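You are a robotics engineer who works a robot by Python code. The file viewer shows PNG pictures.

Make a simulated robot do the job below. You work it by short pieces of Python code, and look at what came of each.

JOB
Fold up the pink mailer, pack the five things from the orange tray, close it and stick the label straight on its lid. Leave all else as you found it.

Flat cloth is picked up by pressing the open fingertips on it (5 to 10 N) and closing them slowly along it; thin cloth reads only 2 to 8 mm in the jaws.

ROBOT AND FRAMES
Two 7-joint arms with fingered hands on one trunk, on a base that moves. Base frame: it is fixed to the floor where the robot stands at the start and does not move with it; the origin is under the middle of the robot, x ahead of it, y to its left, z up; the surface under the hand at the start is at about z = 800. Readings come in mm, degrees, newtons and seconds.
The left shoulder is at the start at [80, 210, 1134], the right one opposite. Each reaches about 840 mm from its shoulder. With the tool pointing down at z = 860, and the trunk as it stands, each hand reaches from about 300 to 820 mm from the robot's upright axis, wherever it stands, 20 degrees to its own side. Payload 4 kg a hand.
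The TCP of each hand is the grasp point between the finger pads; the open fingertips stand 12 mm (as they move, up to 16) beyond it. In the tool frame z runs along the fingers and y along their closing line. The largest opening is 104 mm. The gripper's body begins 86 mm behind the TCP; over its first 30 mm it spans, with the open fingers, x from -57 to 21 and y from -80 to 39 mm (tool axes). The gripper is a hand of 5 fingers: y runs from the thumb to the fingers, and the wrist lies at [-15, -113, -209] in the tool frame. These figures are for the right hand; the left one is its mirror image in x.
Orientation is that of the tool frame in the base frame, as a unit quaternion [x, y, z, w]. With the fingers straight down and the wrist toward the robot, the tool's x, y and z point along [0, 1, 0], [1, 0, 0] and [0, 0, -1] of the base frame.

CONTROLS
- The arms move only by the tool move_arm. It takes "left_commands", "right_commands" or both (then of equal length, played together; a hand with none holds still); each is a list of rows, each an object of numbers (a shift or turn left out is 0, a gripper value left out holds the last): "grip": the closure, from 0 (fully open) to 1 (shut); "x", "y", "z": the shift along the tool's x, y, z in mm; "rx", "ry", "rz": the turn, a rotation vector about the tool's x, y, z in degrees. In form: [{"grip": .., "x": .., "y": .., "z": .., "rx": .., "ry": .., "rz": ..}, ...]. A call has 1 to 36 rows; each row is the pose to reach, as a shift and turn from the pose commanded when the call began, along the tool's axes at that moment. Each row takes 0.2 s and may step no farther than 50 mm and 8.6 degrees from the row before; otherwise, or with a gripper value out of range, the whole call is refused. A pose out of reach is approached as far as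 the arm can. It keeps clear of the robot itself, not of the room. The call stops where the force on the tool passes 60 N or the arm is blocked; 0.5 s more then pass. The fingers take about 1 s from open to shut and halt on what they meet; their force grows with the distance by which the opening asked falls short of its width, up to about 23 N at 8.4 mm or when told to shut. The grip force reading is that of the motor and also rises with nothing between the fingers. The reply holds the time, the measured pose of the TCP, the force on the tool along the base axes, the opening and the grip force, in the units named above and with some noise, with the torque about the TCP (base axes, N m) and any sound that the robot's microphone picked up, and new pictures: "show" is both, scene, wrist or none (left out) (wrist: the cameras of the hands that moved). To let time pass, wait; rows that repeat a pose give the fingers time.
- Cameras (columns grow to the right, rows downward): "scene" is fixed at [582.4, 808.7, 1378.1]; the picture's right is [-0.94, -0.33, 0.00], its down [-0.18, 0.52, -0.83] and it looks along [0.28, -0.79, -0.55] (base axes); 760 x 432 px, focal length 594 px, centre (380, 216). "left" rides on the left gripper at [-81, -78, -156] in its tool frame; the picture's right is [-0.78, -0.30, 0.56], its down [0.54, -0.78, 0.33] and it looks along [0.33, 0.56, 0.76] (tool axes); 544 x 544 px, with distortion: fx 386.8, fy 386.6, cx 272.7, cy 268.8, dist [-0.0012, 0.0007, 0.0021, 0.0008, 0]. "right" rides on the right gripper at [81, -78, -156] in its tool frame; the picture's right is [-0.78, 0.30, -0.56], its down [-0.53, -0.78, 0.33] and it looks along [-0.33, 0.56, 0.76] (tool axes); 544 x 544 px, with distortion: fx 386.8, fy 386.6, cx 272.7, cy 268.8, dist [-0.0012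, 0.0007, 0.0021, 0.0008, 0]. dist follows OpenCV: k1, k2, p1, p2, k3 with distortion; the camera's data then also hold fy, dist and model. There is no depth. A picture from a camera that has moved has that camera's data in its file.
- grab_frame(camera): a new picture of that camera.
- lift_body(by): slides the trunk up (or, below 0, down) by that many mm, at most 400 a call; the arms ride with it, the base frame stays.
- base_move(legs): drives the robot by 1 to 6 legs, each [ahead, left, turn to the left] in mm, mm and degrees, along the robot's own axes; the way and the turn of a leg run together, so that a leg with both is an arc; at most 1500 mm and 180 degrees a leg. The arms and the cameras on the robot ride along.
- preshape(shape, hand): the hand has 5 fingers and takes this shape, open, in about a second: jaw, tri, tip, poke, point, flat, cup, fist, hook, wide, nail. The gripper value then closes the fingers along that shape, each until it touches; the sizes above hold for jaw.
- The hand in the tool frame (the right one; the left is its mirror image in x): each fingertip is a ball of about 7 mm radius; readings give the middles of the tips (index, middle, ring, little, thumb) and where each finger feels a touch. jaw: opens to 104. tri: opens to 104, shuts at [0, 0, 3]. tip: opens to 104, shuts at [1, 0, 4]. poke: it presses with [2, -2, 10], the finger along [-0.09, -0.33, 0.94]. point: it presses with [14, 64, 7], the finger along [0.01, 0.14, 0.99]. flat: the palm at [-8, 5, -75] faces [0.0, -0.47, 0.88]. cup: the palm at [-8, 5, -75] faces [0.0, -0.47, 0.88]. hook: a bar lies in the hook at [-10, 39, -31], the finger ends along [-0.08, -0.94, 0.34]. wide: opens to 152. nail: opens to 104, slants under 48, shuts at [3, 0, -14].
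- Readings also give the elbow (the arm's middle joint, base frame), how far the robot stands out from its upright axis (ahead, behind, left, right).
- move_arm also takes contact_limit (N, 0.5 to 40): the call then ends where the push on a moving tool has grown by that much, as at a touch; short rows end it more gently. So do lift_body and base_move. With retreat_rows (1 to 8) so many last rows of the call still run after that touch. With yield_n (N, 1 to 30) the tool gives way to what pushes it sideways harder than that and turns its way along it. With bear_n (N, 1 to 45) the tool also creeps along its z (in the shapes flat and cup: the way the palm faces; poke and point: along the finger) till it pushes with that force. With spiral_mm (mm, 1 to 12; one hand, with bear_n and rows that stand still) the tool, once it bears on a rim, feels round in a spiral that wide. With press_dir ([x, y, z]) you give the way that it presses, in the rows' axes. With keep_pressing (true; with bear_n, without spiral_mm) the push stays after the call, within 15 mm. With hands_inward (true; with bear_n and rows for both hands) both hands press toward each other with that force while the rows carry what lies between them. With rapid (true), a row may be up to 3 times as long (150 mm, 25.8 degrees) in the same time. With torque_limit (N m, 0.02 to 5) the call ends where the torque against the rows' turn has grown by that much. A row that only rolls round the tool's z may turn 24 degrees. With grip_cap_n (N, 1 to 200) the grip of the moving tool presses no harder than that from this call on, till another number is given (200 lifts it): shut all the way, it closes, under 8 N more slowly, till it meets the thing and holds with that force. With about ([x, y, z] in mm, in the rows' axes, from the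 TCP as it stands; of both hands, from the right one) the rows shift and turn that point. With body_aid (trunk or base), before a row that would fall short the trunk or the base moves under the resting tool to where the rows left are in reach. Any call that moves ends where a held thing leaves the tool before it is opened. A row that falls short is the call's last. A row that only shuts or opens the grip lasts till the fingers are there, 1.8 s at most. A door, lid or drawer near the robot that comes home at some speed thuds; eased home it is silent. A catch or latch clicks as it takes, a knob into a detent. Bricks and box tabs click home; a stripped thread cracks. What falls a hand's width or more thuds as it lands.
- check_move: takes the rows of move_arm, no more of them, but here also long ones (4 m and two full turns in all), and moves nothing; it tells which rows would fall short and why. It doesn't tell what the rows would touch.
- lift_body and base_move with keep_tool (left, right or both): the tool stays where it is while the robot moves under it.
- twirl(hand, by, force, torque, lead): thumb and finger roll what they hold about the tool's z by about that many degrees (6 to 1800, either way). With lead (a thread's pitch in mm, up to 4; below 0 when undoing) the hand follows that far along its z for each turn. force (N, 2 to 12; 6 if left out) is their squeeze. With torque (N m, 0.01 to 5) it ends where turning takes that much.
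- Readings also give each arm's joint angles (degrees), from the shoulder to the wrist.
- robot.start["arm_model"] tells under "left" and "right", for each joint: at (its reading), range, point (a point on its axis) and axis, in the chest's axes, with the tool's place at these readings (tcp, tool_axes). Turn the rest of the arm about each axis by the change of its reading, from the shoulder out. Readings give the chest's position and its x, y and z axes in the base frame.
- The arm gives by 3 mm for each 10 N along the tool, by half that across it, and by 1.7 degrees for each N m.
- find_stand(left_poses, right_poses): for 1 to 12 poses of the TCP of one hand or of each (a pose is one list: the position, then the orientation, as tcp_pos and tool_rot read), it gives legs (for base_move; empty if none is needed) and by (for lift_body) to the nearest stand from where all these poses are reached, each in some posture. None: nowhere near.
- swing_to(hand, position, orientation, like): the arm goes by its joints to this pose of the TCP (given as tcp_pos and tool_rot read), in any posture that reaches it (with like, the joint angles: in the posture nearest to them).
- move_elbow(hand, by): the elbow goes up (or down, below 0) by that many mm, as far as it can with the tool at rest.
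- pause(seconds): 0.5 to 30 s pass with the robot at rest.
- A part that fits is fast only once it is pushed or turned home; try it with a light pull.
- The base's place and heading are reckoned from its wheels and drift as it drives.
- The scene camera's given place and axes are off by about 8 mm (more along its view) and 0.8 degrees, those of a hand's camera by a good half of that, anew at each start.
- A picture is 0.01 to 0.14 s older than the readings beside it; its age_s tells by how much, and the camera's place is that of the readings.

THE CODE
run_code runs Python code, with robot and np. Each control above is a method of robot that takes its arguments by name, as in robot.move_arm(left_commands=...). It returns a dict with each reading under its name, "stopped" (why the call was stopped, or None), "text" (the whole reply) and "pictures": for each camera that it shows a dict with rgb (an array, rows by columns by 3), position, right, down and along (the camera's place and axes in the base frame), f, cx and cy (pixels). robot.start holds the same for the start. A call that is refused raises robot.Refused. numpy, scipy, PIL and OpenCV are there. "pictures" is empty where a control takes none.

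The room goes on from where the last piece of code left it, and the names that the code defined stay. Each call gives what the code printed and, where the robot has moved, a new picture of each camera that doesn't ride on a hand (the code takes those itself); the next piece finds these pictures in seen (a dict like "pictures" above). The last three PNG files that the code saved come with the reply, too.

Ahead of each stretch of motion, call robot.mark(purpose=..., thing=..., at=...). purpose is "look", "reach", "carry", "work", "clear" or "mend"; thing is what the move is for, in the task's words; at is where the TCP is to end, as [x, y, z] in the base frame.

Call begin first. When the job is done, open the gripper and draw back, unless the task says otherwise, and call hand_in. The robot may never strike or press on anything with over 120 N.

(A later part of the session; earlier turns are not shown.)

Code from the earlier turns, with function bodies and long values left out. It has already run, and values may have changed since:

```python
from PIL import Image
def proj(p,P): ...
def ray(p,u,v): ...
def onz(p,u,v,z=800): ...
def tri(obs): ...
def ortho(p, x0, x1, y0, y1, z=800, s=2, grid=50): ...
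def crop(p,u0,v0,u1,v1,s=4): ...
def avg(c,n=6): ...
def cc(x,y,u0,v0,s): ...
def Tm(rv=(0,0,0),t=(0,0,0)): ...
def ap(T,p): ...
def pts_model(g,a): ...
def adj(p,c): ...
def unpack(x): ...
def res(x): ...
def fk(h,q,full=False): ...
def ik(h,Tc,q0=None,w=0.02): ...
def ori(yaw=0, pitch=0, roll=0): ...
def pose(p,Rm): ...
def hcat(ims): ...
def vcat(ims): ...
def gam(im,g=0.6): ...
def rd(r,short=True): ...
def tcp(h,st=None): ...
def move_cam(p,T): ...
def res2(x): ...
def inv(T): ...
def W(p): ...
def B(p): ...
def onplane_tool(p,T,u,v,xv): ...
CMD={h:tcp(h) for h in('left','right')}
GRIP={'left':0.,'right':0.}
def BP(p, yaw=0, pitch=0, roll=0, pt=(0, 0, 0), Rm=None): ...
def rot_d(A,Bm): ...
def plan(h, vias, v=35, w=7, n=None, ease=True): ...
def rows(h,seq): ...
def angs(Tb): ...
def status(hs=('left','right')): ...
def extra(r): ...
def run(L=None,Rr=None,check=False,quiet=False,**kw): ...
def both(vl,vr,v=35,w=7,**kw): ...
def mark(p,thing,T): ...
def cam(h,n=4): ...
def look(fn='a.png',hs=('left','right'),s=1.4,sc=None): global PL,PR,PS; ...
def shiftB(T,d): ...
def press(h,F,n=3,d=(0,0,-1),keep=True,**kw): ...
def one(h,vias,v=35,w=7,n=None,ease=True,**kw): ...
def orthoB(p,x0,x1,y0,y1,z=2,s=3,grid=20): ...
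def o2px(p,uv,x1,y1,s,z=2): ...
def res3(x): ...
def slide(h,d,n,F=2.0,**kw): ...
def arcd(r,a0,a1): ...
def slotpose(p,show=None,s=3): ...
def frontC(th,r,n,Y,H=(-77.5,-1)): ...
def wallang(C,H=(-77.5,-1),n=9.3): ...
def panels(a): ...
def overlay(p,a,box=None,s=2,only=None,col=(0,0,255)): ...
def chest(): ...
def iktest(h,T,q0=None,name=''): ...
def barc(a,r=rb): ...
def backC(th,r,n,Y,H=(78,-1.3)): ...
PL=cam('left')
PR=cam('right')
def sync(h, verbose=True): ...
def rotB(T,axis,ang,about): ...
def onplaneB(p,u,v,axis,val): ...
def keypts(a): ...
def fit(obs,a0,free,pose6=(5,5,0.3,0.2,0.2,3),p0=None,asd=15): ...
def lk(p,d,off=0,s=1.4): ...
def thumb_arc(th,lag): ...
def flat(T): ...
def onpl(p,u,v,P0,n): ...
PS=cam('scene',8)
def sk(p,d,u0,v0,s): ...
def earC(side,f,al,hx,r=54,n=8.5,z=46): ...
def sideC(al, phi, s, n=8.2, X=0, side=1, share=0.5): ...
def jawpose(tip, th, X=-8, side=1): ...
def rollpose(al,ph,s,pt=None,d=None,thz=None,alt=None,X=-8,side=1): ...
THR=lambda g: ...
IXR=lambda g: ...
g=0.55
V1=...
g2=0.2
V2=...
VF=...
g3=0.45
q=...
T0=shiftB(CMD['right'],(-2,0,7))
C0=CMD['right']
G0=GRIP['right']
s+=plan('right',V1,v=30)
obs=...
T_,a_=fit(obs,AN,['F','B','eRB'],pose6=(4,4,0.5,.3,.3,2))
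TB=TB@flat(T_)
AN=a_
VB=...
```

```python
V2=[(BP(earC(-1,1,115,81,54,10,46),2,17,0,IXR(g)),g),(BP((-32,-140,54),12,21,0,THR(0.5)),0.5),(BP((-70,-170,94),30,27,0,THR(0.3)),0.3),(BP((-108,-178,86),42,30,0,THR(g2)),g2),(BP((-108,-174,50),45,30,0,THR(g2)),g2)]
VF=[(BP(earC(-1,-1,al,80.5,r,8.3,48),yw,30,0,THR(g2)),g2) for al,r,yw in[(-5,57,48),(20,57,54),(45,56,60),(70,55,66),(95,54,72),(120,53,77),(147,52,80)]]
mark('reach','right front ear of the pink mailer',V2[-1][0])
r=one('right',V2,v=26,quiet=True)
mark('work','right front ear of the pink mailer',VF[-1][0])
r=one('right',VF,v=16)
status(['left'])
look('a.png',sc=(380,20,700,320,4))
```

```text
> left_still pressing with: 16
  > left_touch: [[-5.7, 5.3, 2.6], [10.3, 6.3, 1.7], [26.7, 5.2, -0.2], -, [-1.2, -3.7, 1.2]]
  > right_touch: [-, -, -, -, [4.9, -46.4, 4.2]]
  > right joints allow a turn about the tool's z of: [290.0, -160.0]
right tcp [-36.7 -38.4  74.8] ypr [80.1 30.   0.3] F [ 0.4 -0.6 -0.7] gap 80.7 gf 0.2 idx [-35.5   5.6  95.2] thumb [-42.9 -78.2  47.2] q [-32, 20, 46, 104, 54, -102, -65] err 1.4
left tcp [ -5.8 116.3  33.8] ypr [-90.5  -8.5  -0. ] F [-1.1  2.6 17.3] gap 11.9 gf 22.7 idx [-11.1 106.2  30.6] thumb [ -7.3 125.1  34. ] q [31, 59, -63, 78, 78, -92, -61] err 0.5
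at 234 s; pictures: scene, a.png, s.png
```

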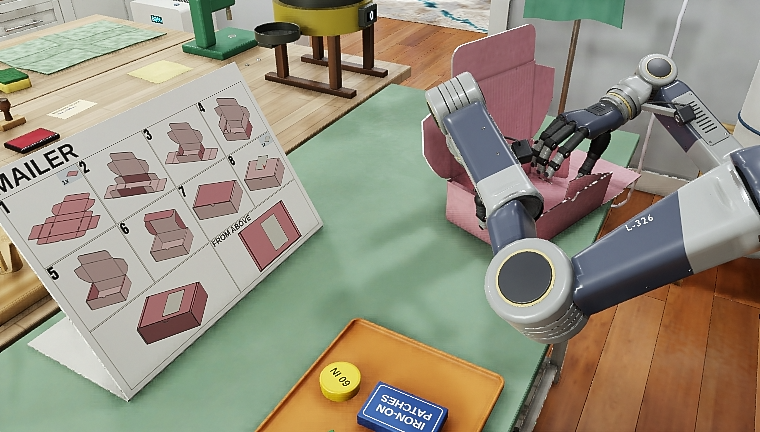

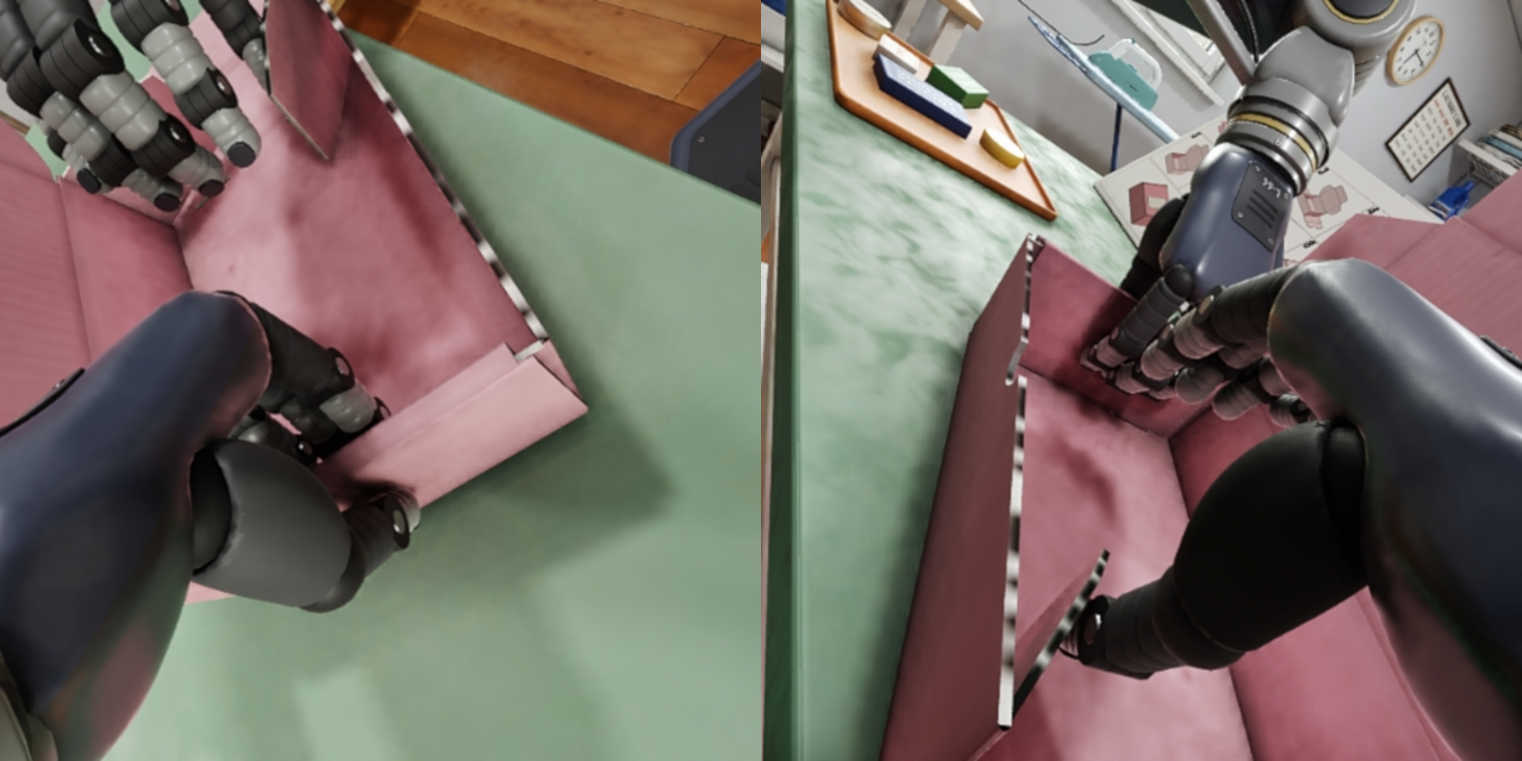

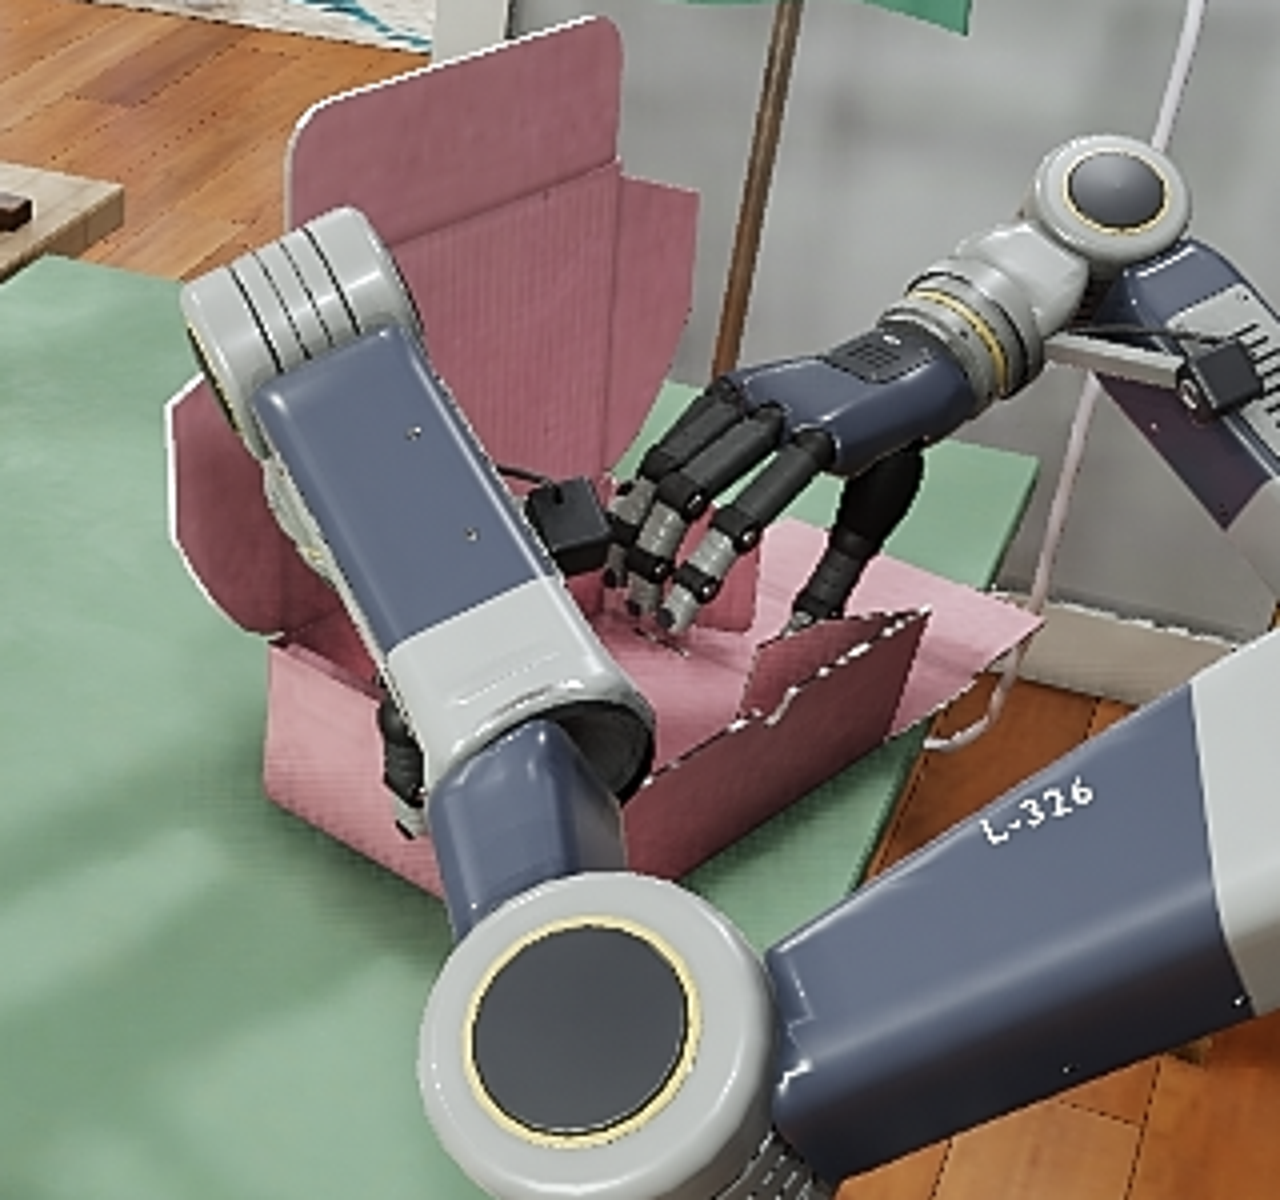

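```python
PTRAY=PR
g3=0.45
V3=[(BP(earC(-1,-1,115,80.5,53,9,48),78,30,0,THR(g2)),g2),(BP((-32,-140,48),76,30,0,THR(g2)),g2),(BP((-62,-205,44),72,32,0,THR(0.3)),0.3),(BP((-95,-248,20),68,38,0,THR(g3)),g3),(BP((-93,-252,-24),68,40,0,THR(g3)),g3),(BP((-48,-250,-25),72,40,0,THR(g3)),g3)]
q=None
for T,_ in V3: q=iktest('right',T,q,str(B(T[:3,3]).round(0)))
r=one('right',V3,v=28,check=True)
for u,v in[(868,870),(925,735),(990,590),(1037,460)]: print('table edge',onplaneB(PS,*cc(u,v,380,20,4),2,0))
print('flap corner',onplaneB(PS,*cc(1046,624,380,20,4),2,2))
```

```text
[-20. -63.  75.] [ -27.   22.   46.  102.   53. -104.  -67.] err 0.0 elbow [-295. -184.   48.] wrist [ -47. -264.  199.]
[ -22. -100.   75.] [ -22.   21.   47.  103.   55. -108.  -68.] err 0.0 elbow [-292. -192.   47.] wrist [ -56. -300.  199.]
[ -51. -170.   70.] [ -11.   15.   50.  107.   64. -114.  -70.] err 0.0 elbow [-311. -217.   38.] wrist [-100. -372.  187.]
[ -85. -223.   45.] [   4.    5.   46.  104.   77. -114.  -77.] err 0.0 elbow [-357. -238.   31.] wrist [-153. -431.  139.]
[ -83. -227.    1.] [   5.    2.   46.   95.   77. -111.  -87.] err 0.0 elbow [-370. -239.   31.] wrist [-152. -438.   89.]
[ -40. -225.    0.] [  10.   13.   39.   86.   70. -114.  -89.] err 0.0 elbow [-315. -243.   36.] wrist [ -94. -440.   88.]
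CHECK 13 every row is in reach
right fingertips at the last pose, as now bent (base frame): [[505.0, -240.0, 830.0], [516.0, -252.0, 830.0], [527.0, -266.0, 833.0], [530.0, -283.0, 846.0], [455.0, -296.0, 768.0]]
table edge [-125.8  -27.3    0. ]
table edge [ -86.8 -138.1    0. ]
table edge [ -37.8 -282.     0. ]
table edge [  19.6 -434.     0. ]
flap corner [ -74.7 -267.7    2. ]
at 234 s; pictures: scene
```

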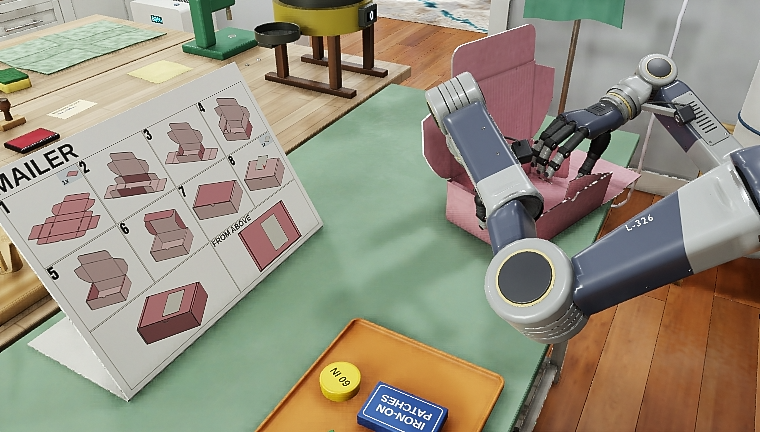

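```python
print(B(PR['position']),B(PL['position']),B(PS['position']))
a=orthoB(PR,-260,-40,-140,330,z=0,s=2); b=orthoB(PL,-260,0,-300,170,z=0,s=2); c=orthoB(PS,-220,60,-460,120,z=0,s=2)
im=Image.new('RGB',(1160,a.height+b.height+c.height)); im.paste(gam(a,.8),(0,0)); im.paste(b,(0,a.height)); im.paste(gam(c,.8),(0,a.height+b.height)); im.save('a.png')
```

```text
[-138.5 -163.9  166.7] [-89.4 169.2 204.6] [-482.9  769.   582.5]
at 234 s; pictures: a.png
```

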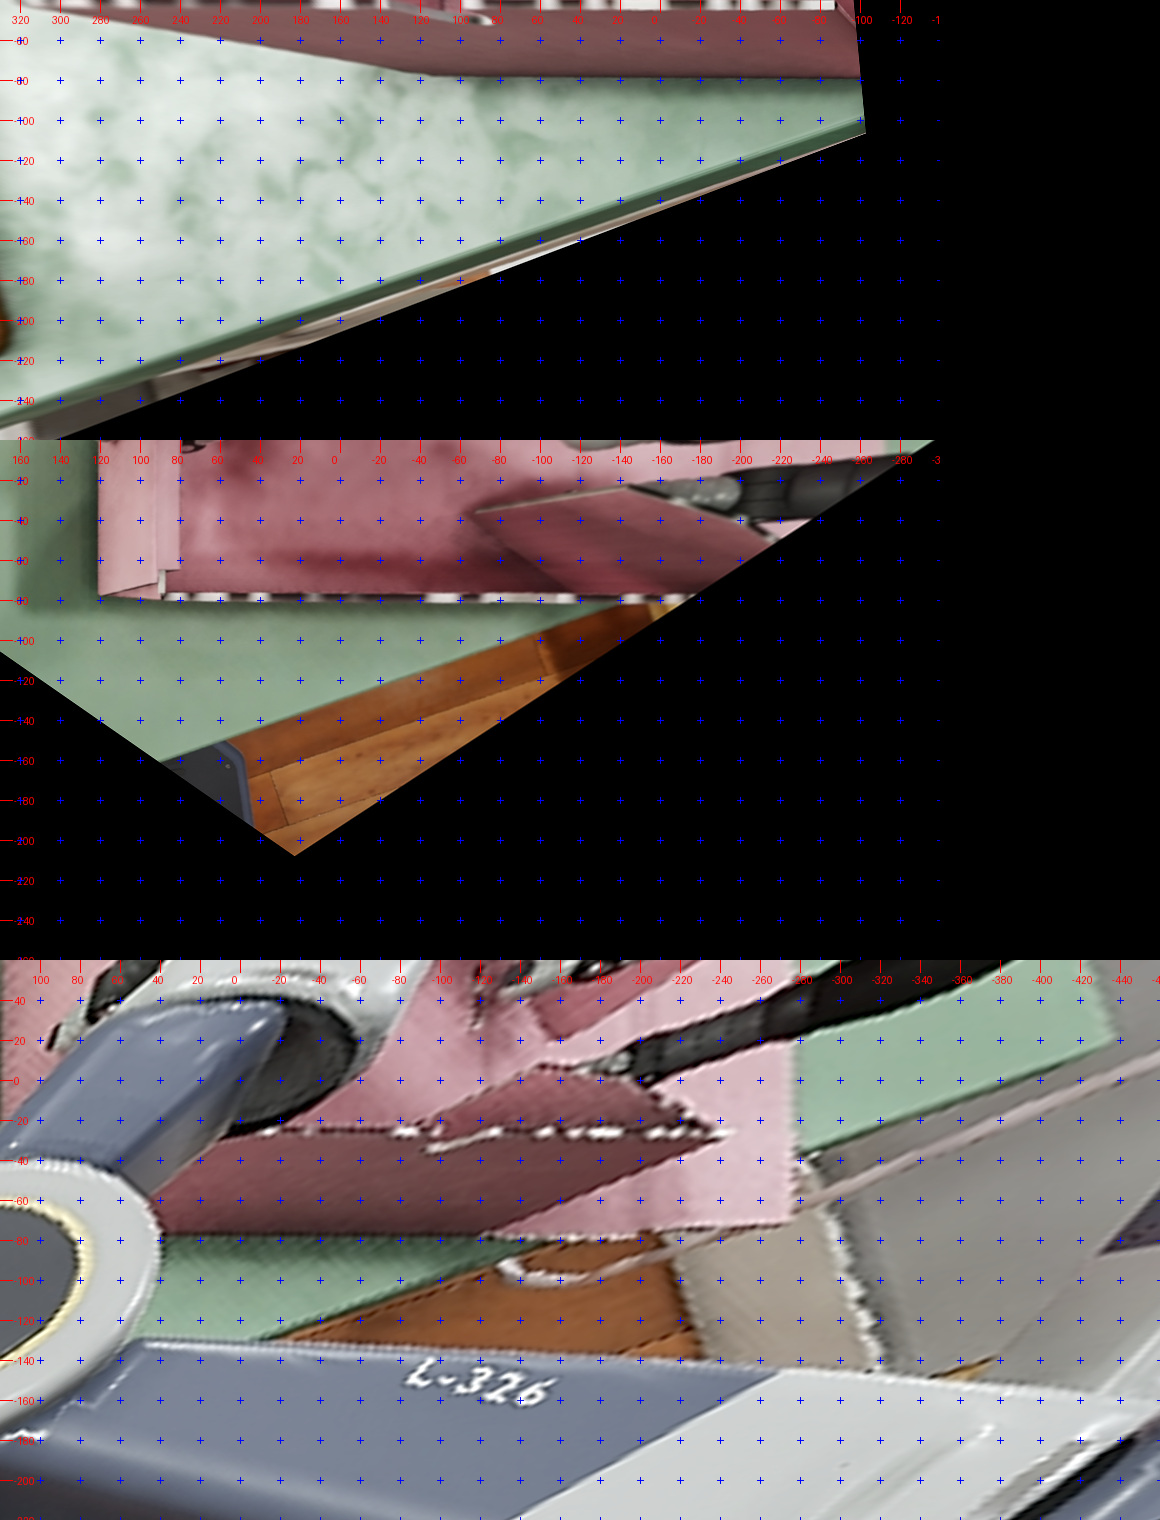

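```python
V3=V3[:3]+[(BP((-95,-248,20),68,38,0,THR(g3)),g3),(BP((-93,-251,-24),68,40,0,THR(g3)),g3),(BP((-60,-250,-25),71,40,0,THR(g3)),g3)]
mark('reach','right side wall of the pink mailer',V3[-1][0])
r=one('right',V3,v=26)
status(['left'])
look('a.png',sc=(380,20,700,320,4))
```

```text
> left_still pressing with: 16
  > left_touch: [[-6.2, 6.4, 2.9], [10.3, 5.4, 2.5], -, -, [-0.1, -3.4, 1.5]]
  > right_touch: [-, -, -, -, [-5.2, -37.7, -32.1]]
  > right joints allow a turn about the tool's z of: [160.0, 0.0]
right tcp [ -52.5 -226.2   -0.3] ypr [71.2 40.2  0.2] F [ 0.1 -0.8 -0.2] gap 57.6 gf 0.0 idx [ -48.5 -196.3   19.6] thumb [ -61.  -250.8  -26.3] q [4, 11, 48, 88, 70, -115, -89] err 1.7
left tcp [ -6.4 116.1  35.2] ypr [-90.5  -8.5   0.1] F [-0.1  2.4 15.2] gap 12.3 gf 22.4 idx [-12.6 106.3  31.5] thumb [ -7.9 124.9  35.4] q [31, 59, -64, 78, 78, -92, -61] err 1.0
at 238 s; pictures: scene, a.png, s.png
```

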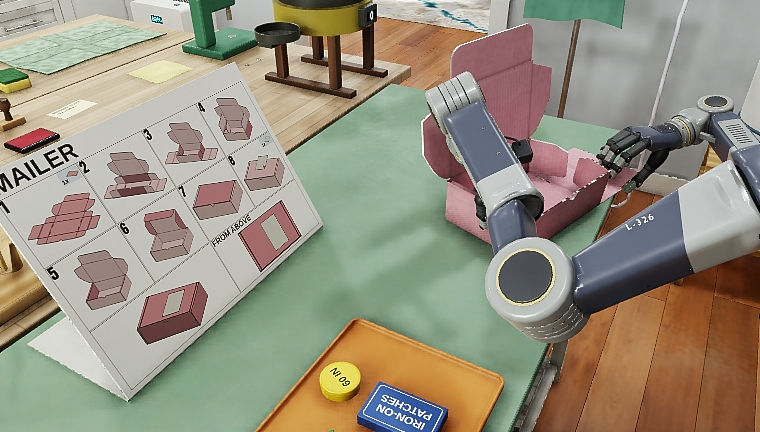

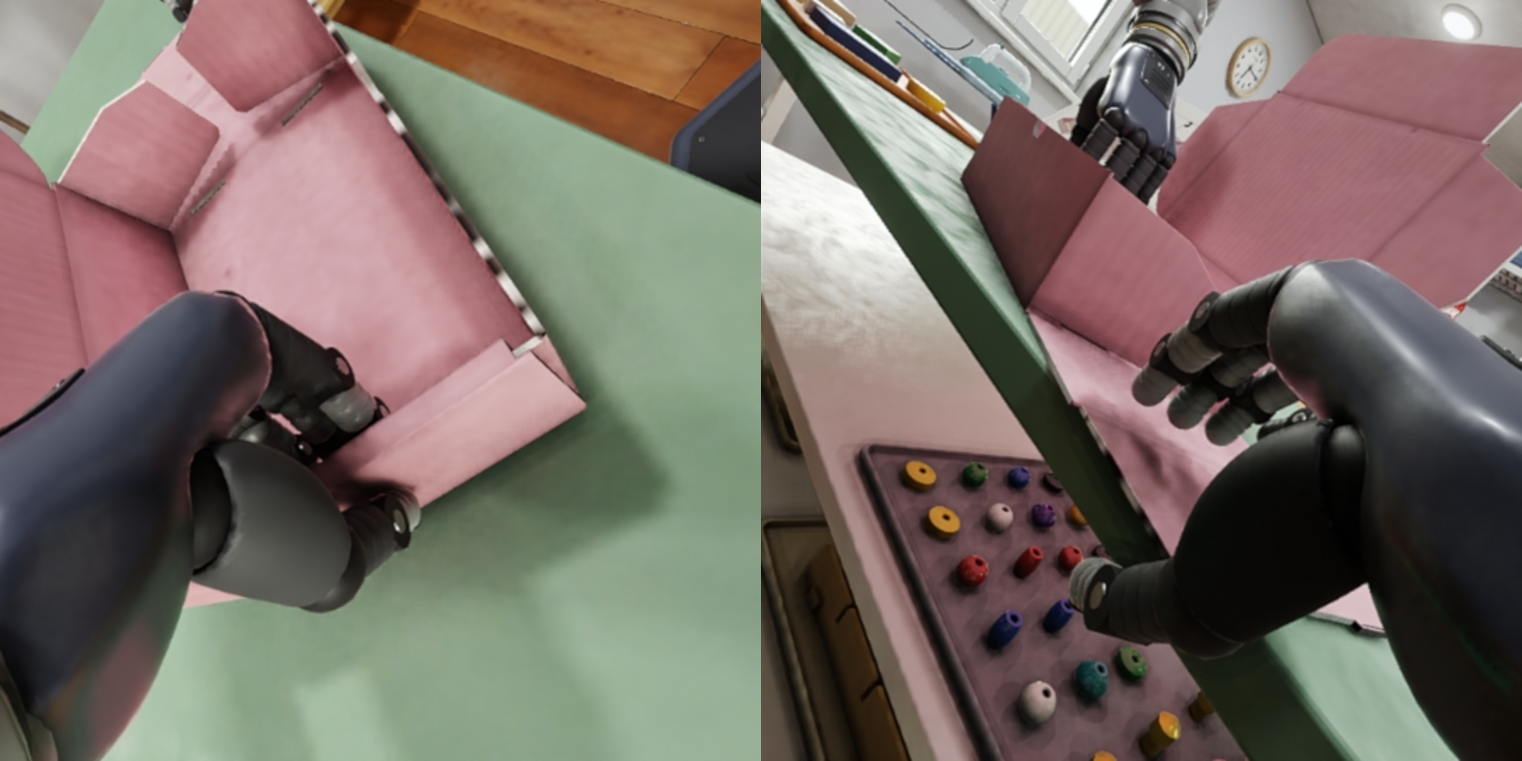

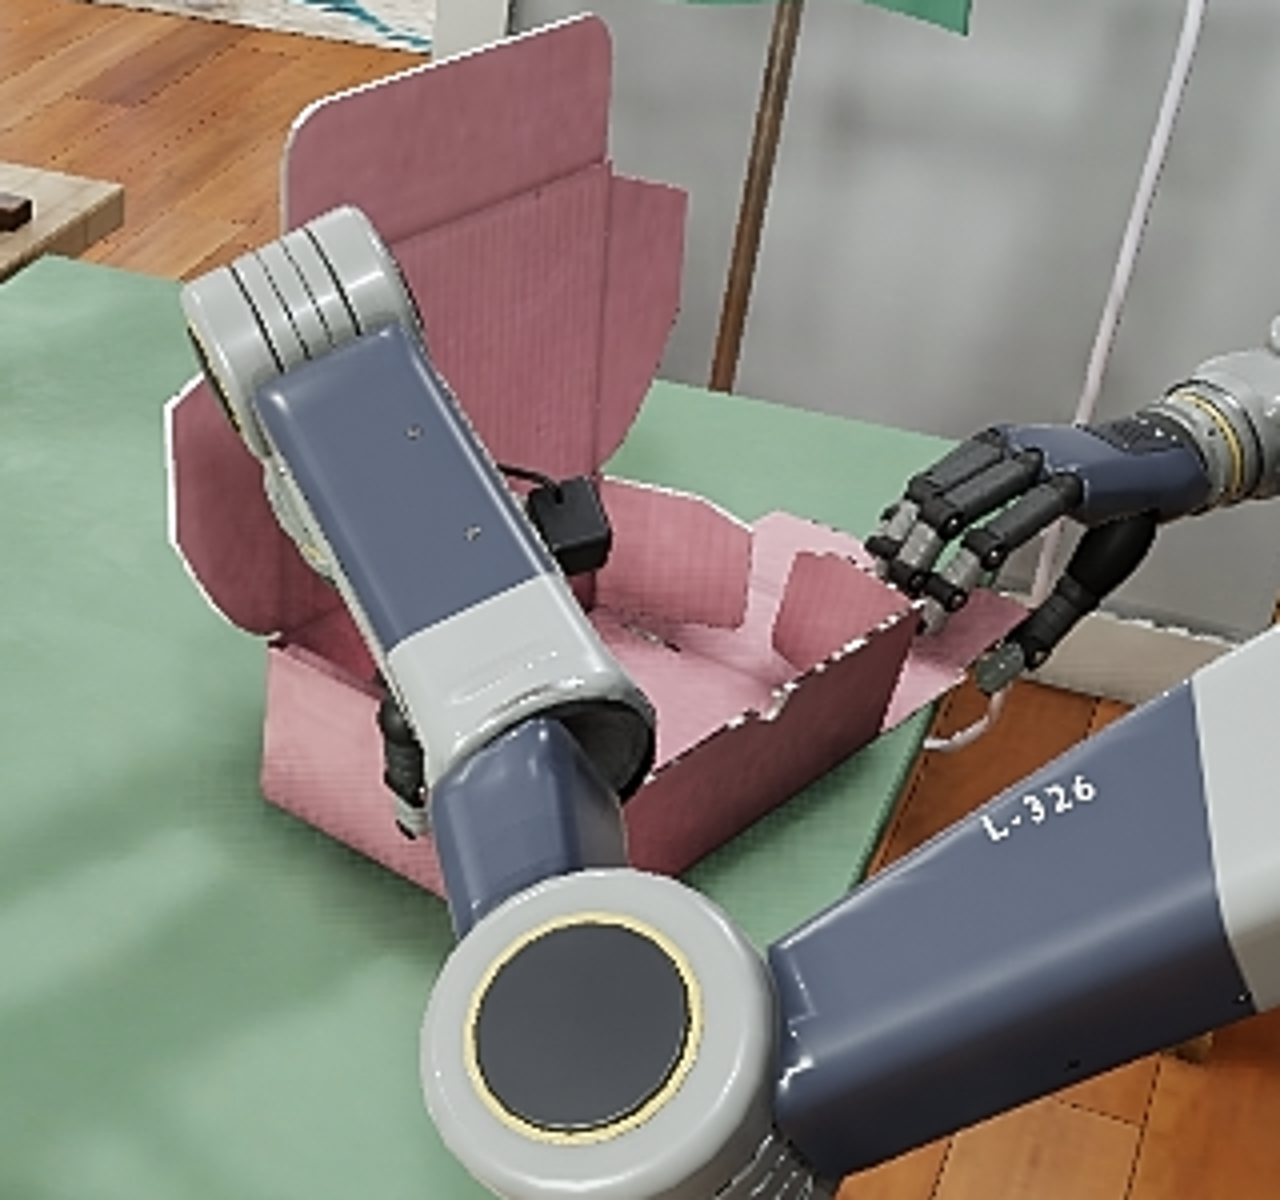

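```python
obs=lk(PR,dict(baseRF=(1027,311),topRF=(1110,173),topLF=(1005,96),baseLF=(962,178),outRF=(1070,403),lid1R=(1482,143),lid1L=(1278,91),e2RF=(1198,248)),761)+lk(PL,dict(s0RB=(224,182),s1RB=(192,214),s0RF=(282,124),s1RF=(322,86),e0LF=(544,337),e1RB=(220,128),e2RB=(146,82),e0RB=(58,181),ebRF=(241,111),e1RF=(175,47)))
obs+=sk(PS,dict(d1L=(165,408),lid1R=(612,160),d1R=(687,189),baseLB=(262,795),baseRF=(884,731),e1RB=(751,531),e2RB=(703,496),e1RF=(797,552)),380,20,4)
a0=dict(AN); a0.update(eRB=82,eRF=82)
T_,a_=fit(obs,a0,['F','B','eRB','eRF','lid'],pose6=(6,6,0.5,.5,.3,3))
TB0=TB.copy(); TB=TB@T_; AN=a_
hcat([overlay(PL,AN,s=1),overlay(PR,AN,s=1)]).resize((1632,816)).save('a.png'); overlay(PS,AN,(560,130,680,220),10).save('s.png'); TB=TB0@flat(T_); status()
Tb=inv(TB)@tcp('right'); print('touch',ap(Tb,[-5.2,-37.7,-32.1]),'IP',ap(Tb,[0,-44.5,-20]),'MCP',ap(Tb,[0,-42,-54]))
for p in[(-96,-100,0),(-44,-250,0)]: print(ap(inv(flat(T_)),p))
print([ (j['range']) for j in robot.start['arm_model']['right']['joints']] if 'joints' in robot.start['arm_model']['right'] else robot.start['arm_model']['right'])
```

```text
pose [ 3.7 -0.7 -0.2  0.2 -0.5  0.8] angles {'F': 86.4, 'B': 97.0, 'eRB': 93.8, 'eRF': 73.7, 'lid': -18.2} res px [ 2.4  5.   3.7  1.2  3.3  2.6  3.3  3.9  0.9  0.9  0.8  0.7  0.9 23.  24.9 16.4  1.9  3.1  3.1  1.3  2.5  1.6  2.2 15.  11.   0.9]
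left tcp [ -8.4 117.   35.2] ypr [-91.4  -8.5   0.1] F [-0.   2.4 15.2] gap 12.3 gf 22.4 idx [-14.7 107.2  31.5] thumb [ -9.7 125.8  35.4] q [31, 59, -64, 78, 78, -92, -61] err 1.0
right tcp [ -59.4 -224.6   -0.3] ypr [70.4 40.2  0.2] F [ 0.1 -0.8 -0.2] gap 57.6 gf 0.0 idx [ -55.  -194.8   19.6] thumb [ -68.2 -249.1  -26.3] q [4, 11, 48, 88, 70, -115, -89] err 1.7
touch [ -71.1 -273.    -0.2] IP [ -75.2 -268.8  -13.8] MCP [ -81.8 -287.7   13.8]
[-101.1  -97.8    0. ]
[ -51.3 -248.6    0. ]
{'at': [18.78, 40.8, 8.18, 109.06, 11.46, -115.36, -18.48], 'range': [[-107.0, 107.0], [-66.0, 124.0], [-147.0, 147.0], [2.0, 147.0], [-164.0, 164.0], [-115.0, 115.0], [-172.0, 172.0]], 'point': [[76.7, -209.5, 70.4], [76.9, -209.5, 0.4], [132.8, -228.4, -67.6], [249.9, -265.2, -239.1], [274.4, -286.2, -146.6], [360.7, -344.6, 28.8], [403.0, -344.6, -26.9]], 'axis': [[0.0027, -0.0004, -1.0], [-0.3219, -0.9468, -0.0005], [0.6207, -0.2107, -0.7552], [-0.4203, -0.9025, -0.0937], [0.4229, -0.2862, 0.8598], [-0.2525, -0.9485, -0.1915], [0.6053, -0.0004, -0.796]], 'slides': [False, False, False, False, False, False, False], 'tcp': [475.0, -329.7, -179.9], 'tool_axes': [[0.0001, 1.0, -0.0004], [1.0, -0.0001, 0.0043], [0.0043, -0.0004, -1.0]]}
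at 238 s; pictures: a.png, s.png
```

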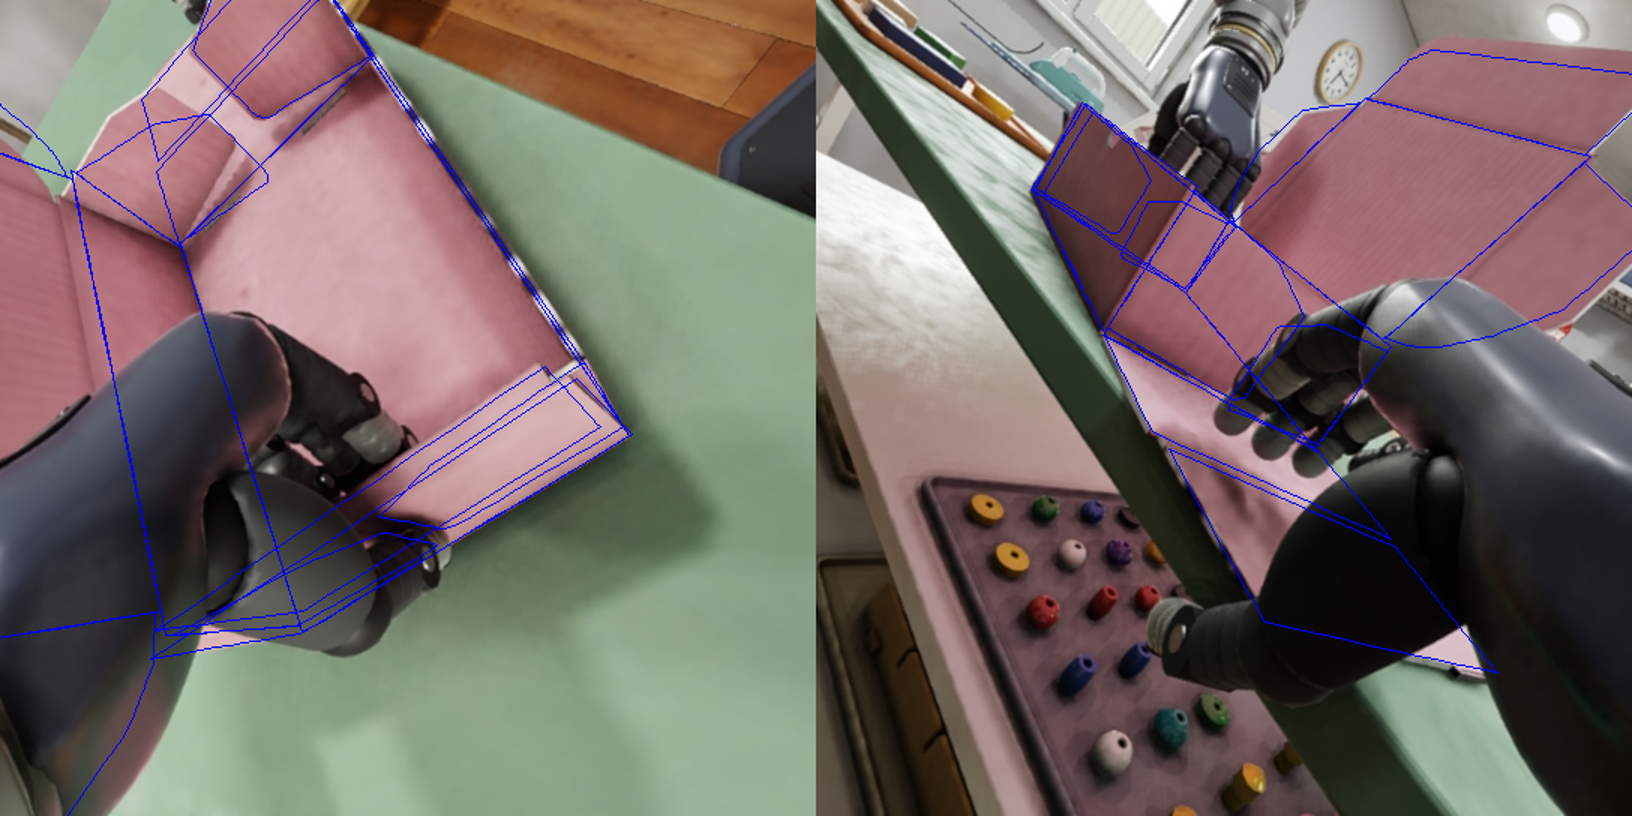

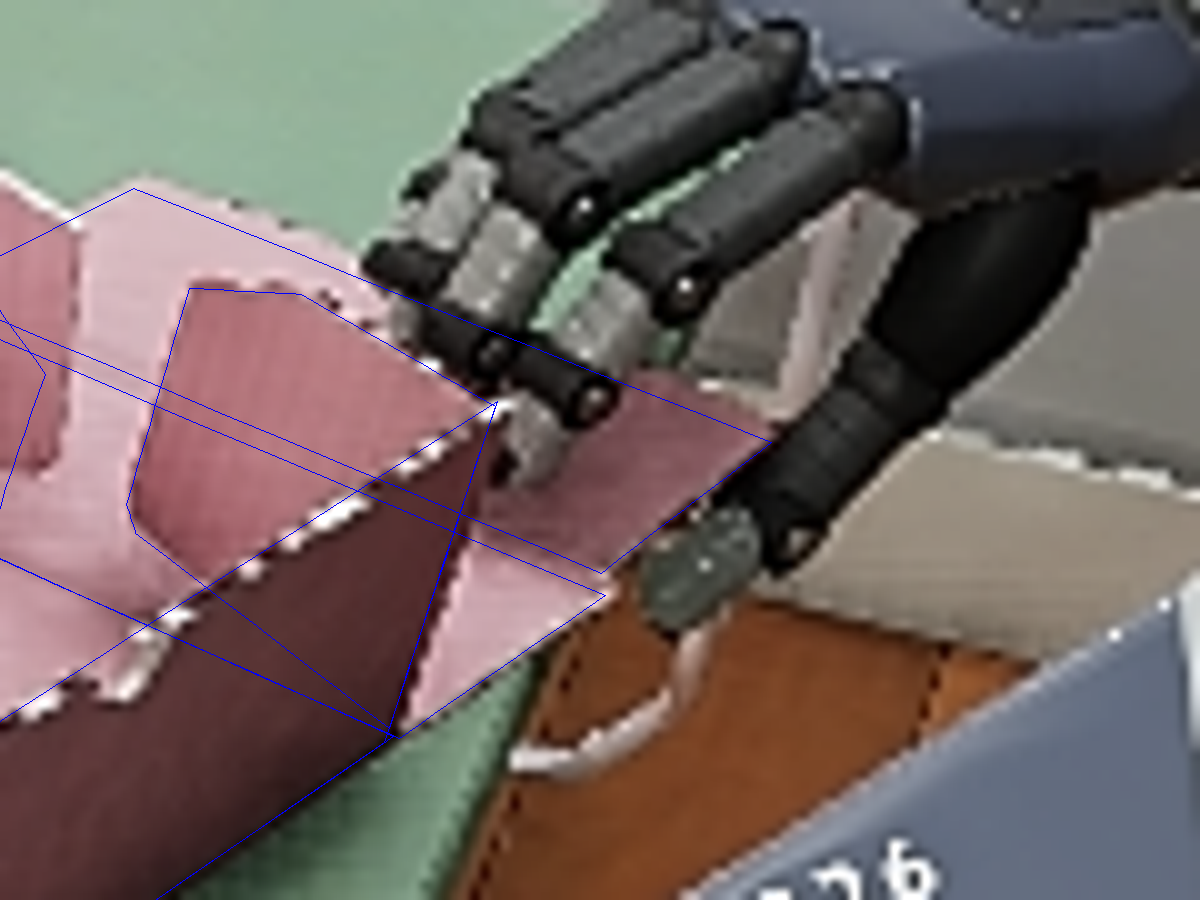

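```python
obs=lk(PR,dict(baseRF=(1027,311),topRF=(1110,173),topLF=(1005,96),baseLF=(962,178),outRF=(1070,403),lid1R=(1482,143),lid1L=(1278,91),e2RF=(1198,248)),761)+lk(PL,dict(s0RB=(224,182),s1RB=(192,214),s0RF=(282,124),s1RF=(322,86),e0LF=(544,337),ebRB=(220,128),e1RB=(146,82),e2RB=(103,110),e0RB=(58,181),ebRF=(237,109),e1RF=(175,47)))
obs+=sk(PS,dict(d1L=(165,408),lid1R=(612,160),d1R=(687,189),baseLB=(262,795),baseRF=(884,731),e1RB=(751,531),e2RB=(703,496),e1RF=(797,552)),380,20,4)
a0=dict(AN); a0.update(eRB=80,eRF=75,B=86,lid=-1)
T_,a_=fit(obs,a0,['F','B','eRB','eRF','lid'],pose6=(6,6,0.5,.5,.3,3))
TB0=TB.copy(); TB=TB@T_; AN=a_
overlay(PL,AN,(0,0,272,200),5).save('a.png'); TB=TB0@flat(T_); status()
P=panels(AN); print(P['eRF'],P['eRB'])
```

```text
pose [ 0.3 -0.4 -0.7  0.1 -0.1 -0.1] angles {'F': 85.6, 'B': 85.3, 'eRB': 73.9, 'eRF': 74.0, 'lid': -0.1} res px [2.5 4.7 3.6 1.1 3.7 3.9 2.  4.2 1.  0.6 0.7 0.6 0.6 1.3 1.  0.9 1.8 1.6 2.6 1.  0.4 0.7 1.2 2.1 1.1 1.7 0.6]
left tcp [ -8.8 117.4  35.2] ypr [-91.3  -8.5   0.1] F [-0.   2.4 15.2] gap 12.3 gf 22.4 idx [-15.1 107.7  31.5] thumb [-10.2 126.2  35.4] q [31, 59, -64, 78, 78, -92, -61] err 1.0
right tcp [ -59.3 -224.3   -0.3] ypr [70.4 40.2  0.2] F [ 0.1 -0.8 -0.2] gap 57.6 gf 0.0 idx [ -55.  -194.4   19.6] thumb [ -68.2 -248.8  -26.3] q [4, 11, 48, 88, 70, -115, -89] err 1.7
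[[ -77.7 -118.     4.2]
 [ -12.6 -136.7    9.2]
 [  -9.  -137.8   13.5]
 [ -12.7 -137.8   60.8]
 [ -37.6 -131.    71.9]
 [ -83.  -118.    72.6]] [[  77.7 -118.     4.2]
 [  12.6 -136.9    9.5]
 [   9.1 -138.    13.8]
 [  13.  -138.    61.2]
 [  38.  -131.    72.1]
 [  83.4 -118.    72.6]]
at 238 s; pictures: a.png
```

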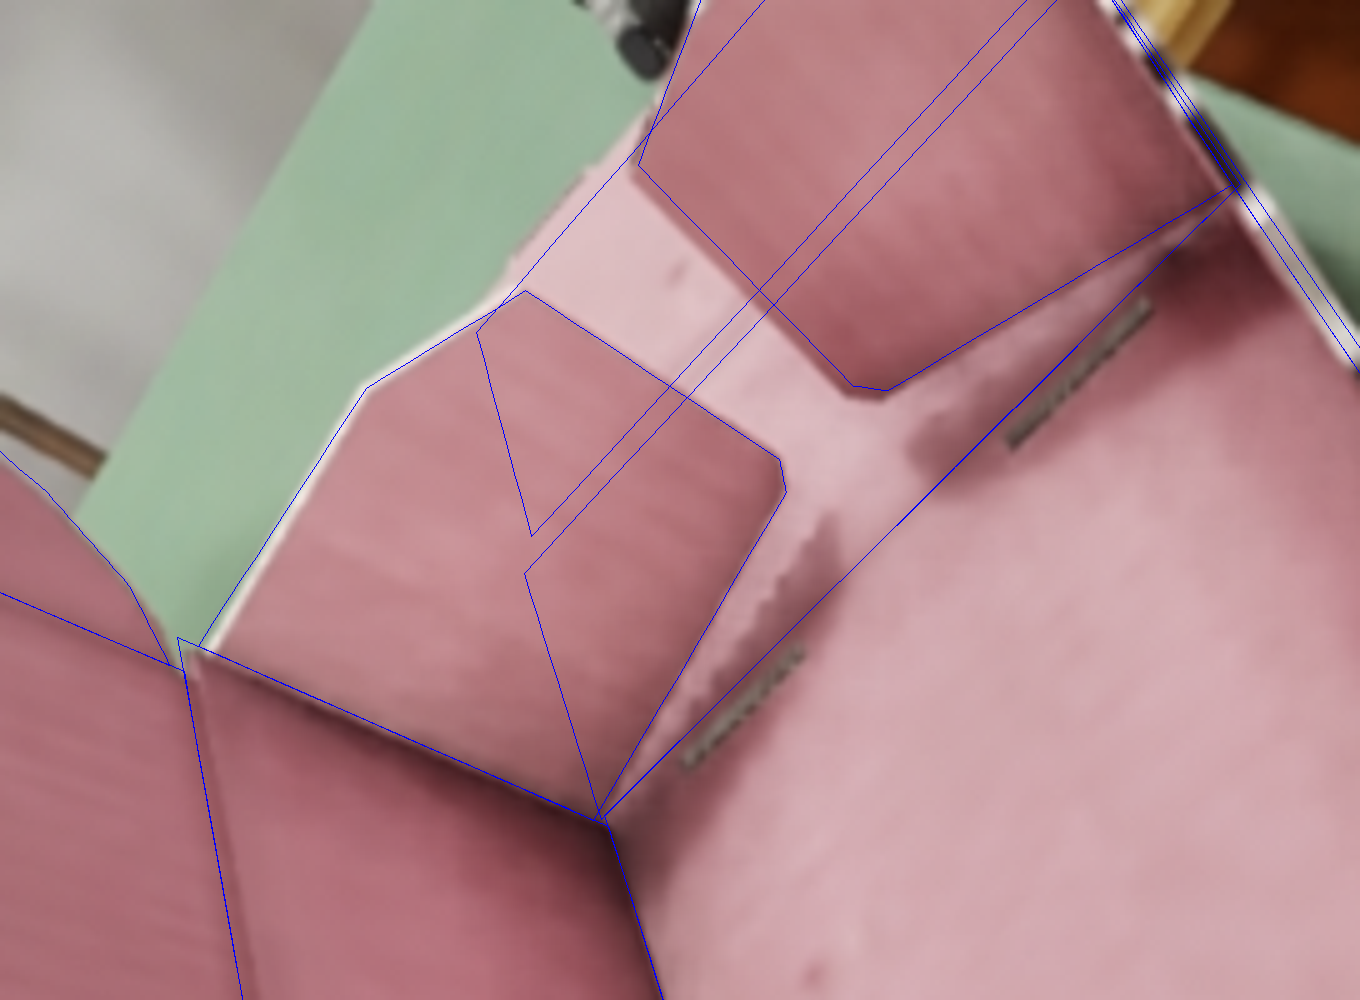

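```python
V4=[BP((-61,-254,-27),70.4,41,0,THR(g3)),BP((-60,-252,-5),71,41,0,THR(g3)),BP((-53,-249,16),72,41,0,THR(g3)),BP(sideC(25,0,48,X=-42,side=-1),74,40,0,THR(g3)),BP(sideC(40,0,47,X=-32,side=-1),77,38,0,THR(g3))]
mark('work','right side wall of the pink mailer',V4[-1])
r=one('right',V4,v=10,contact_limit=4.5)
status(['left'])
look('a.png',sc=(380,20,700,320,4))
```

```text
> left_still pressing with: 16
  > left_touch: [[-5.8, 5.9, 2.6], [10.5, 4.9, 1.6], -, -, [-2.3, -4.5, -0.2]]
  > right_touch: [-, -, -, -, [1.2, -30.9, 2.2]]
  > right joints allow a turn about the tool's z of: [120.0, -130.0]
right tcp [ -26.2 -197.   100.7] ypr [76.8 38.1 -0. ] F [-0.8 -1.7 -0.4] gap 57.6 gf 0.0 idx [ -25.2 -166.1  119.5] thumb [ -32.4 -223.3   75.7] q [24, 22, 15, 94, 78, -114, -68] err 0.5
left tcp [ -6.7 117.4  34.3] ypr [-91.2  -8.5   0. ] F [-0.5  3.8 16. ] gap 12.4 gf 23.3 idx [-12.1 108.2  30.8] thumb [ -8.2 126.2  34.5] q [31, 59, -63, 78, 78, -92, -61] err 1.7
at 243 s; pictures: scene, a.png, s.png
```

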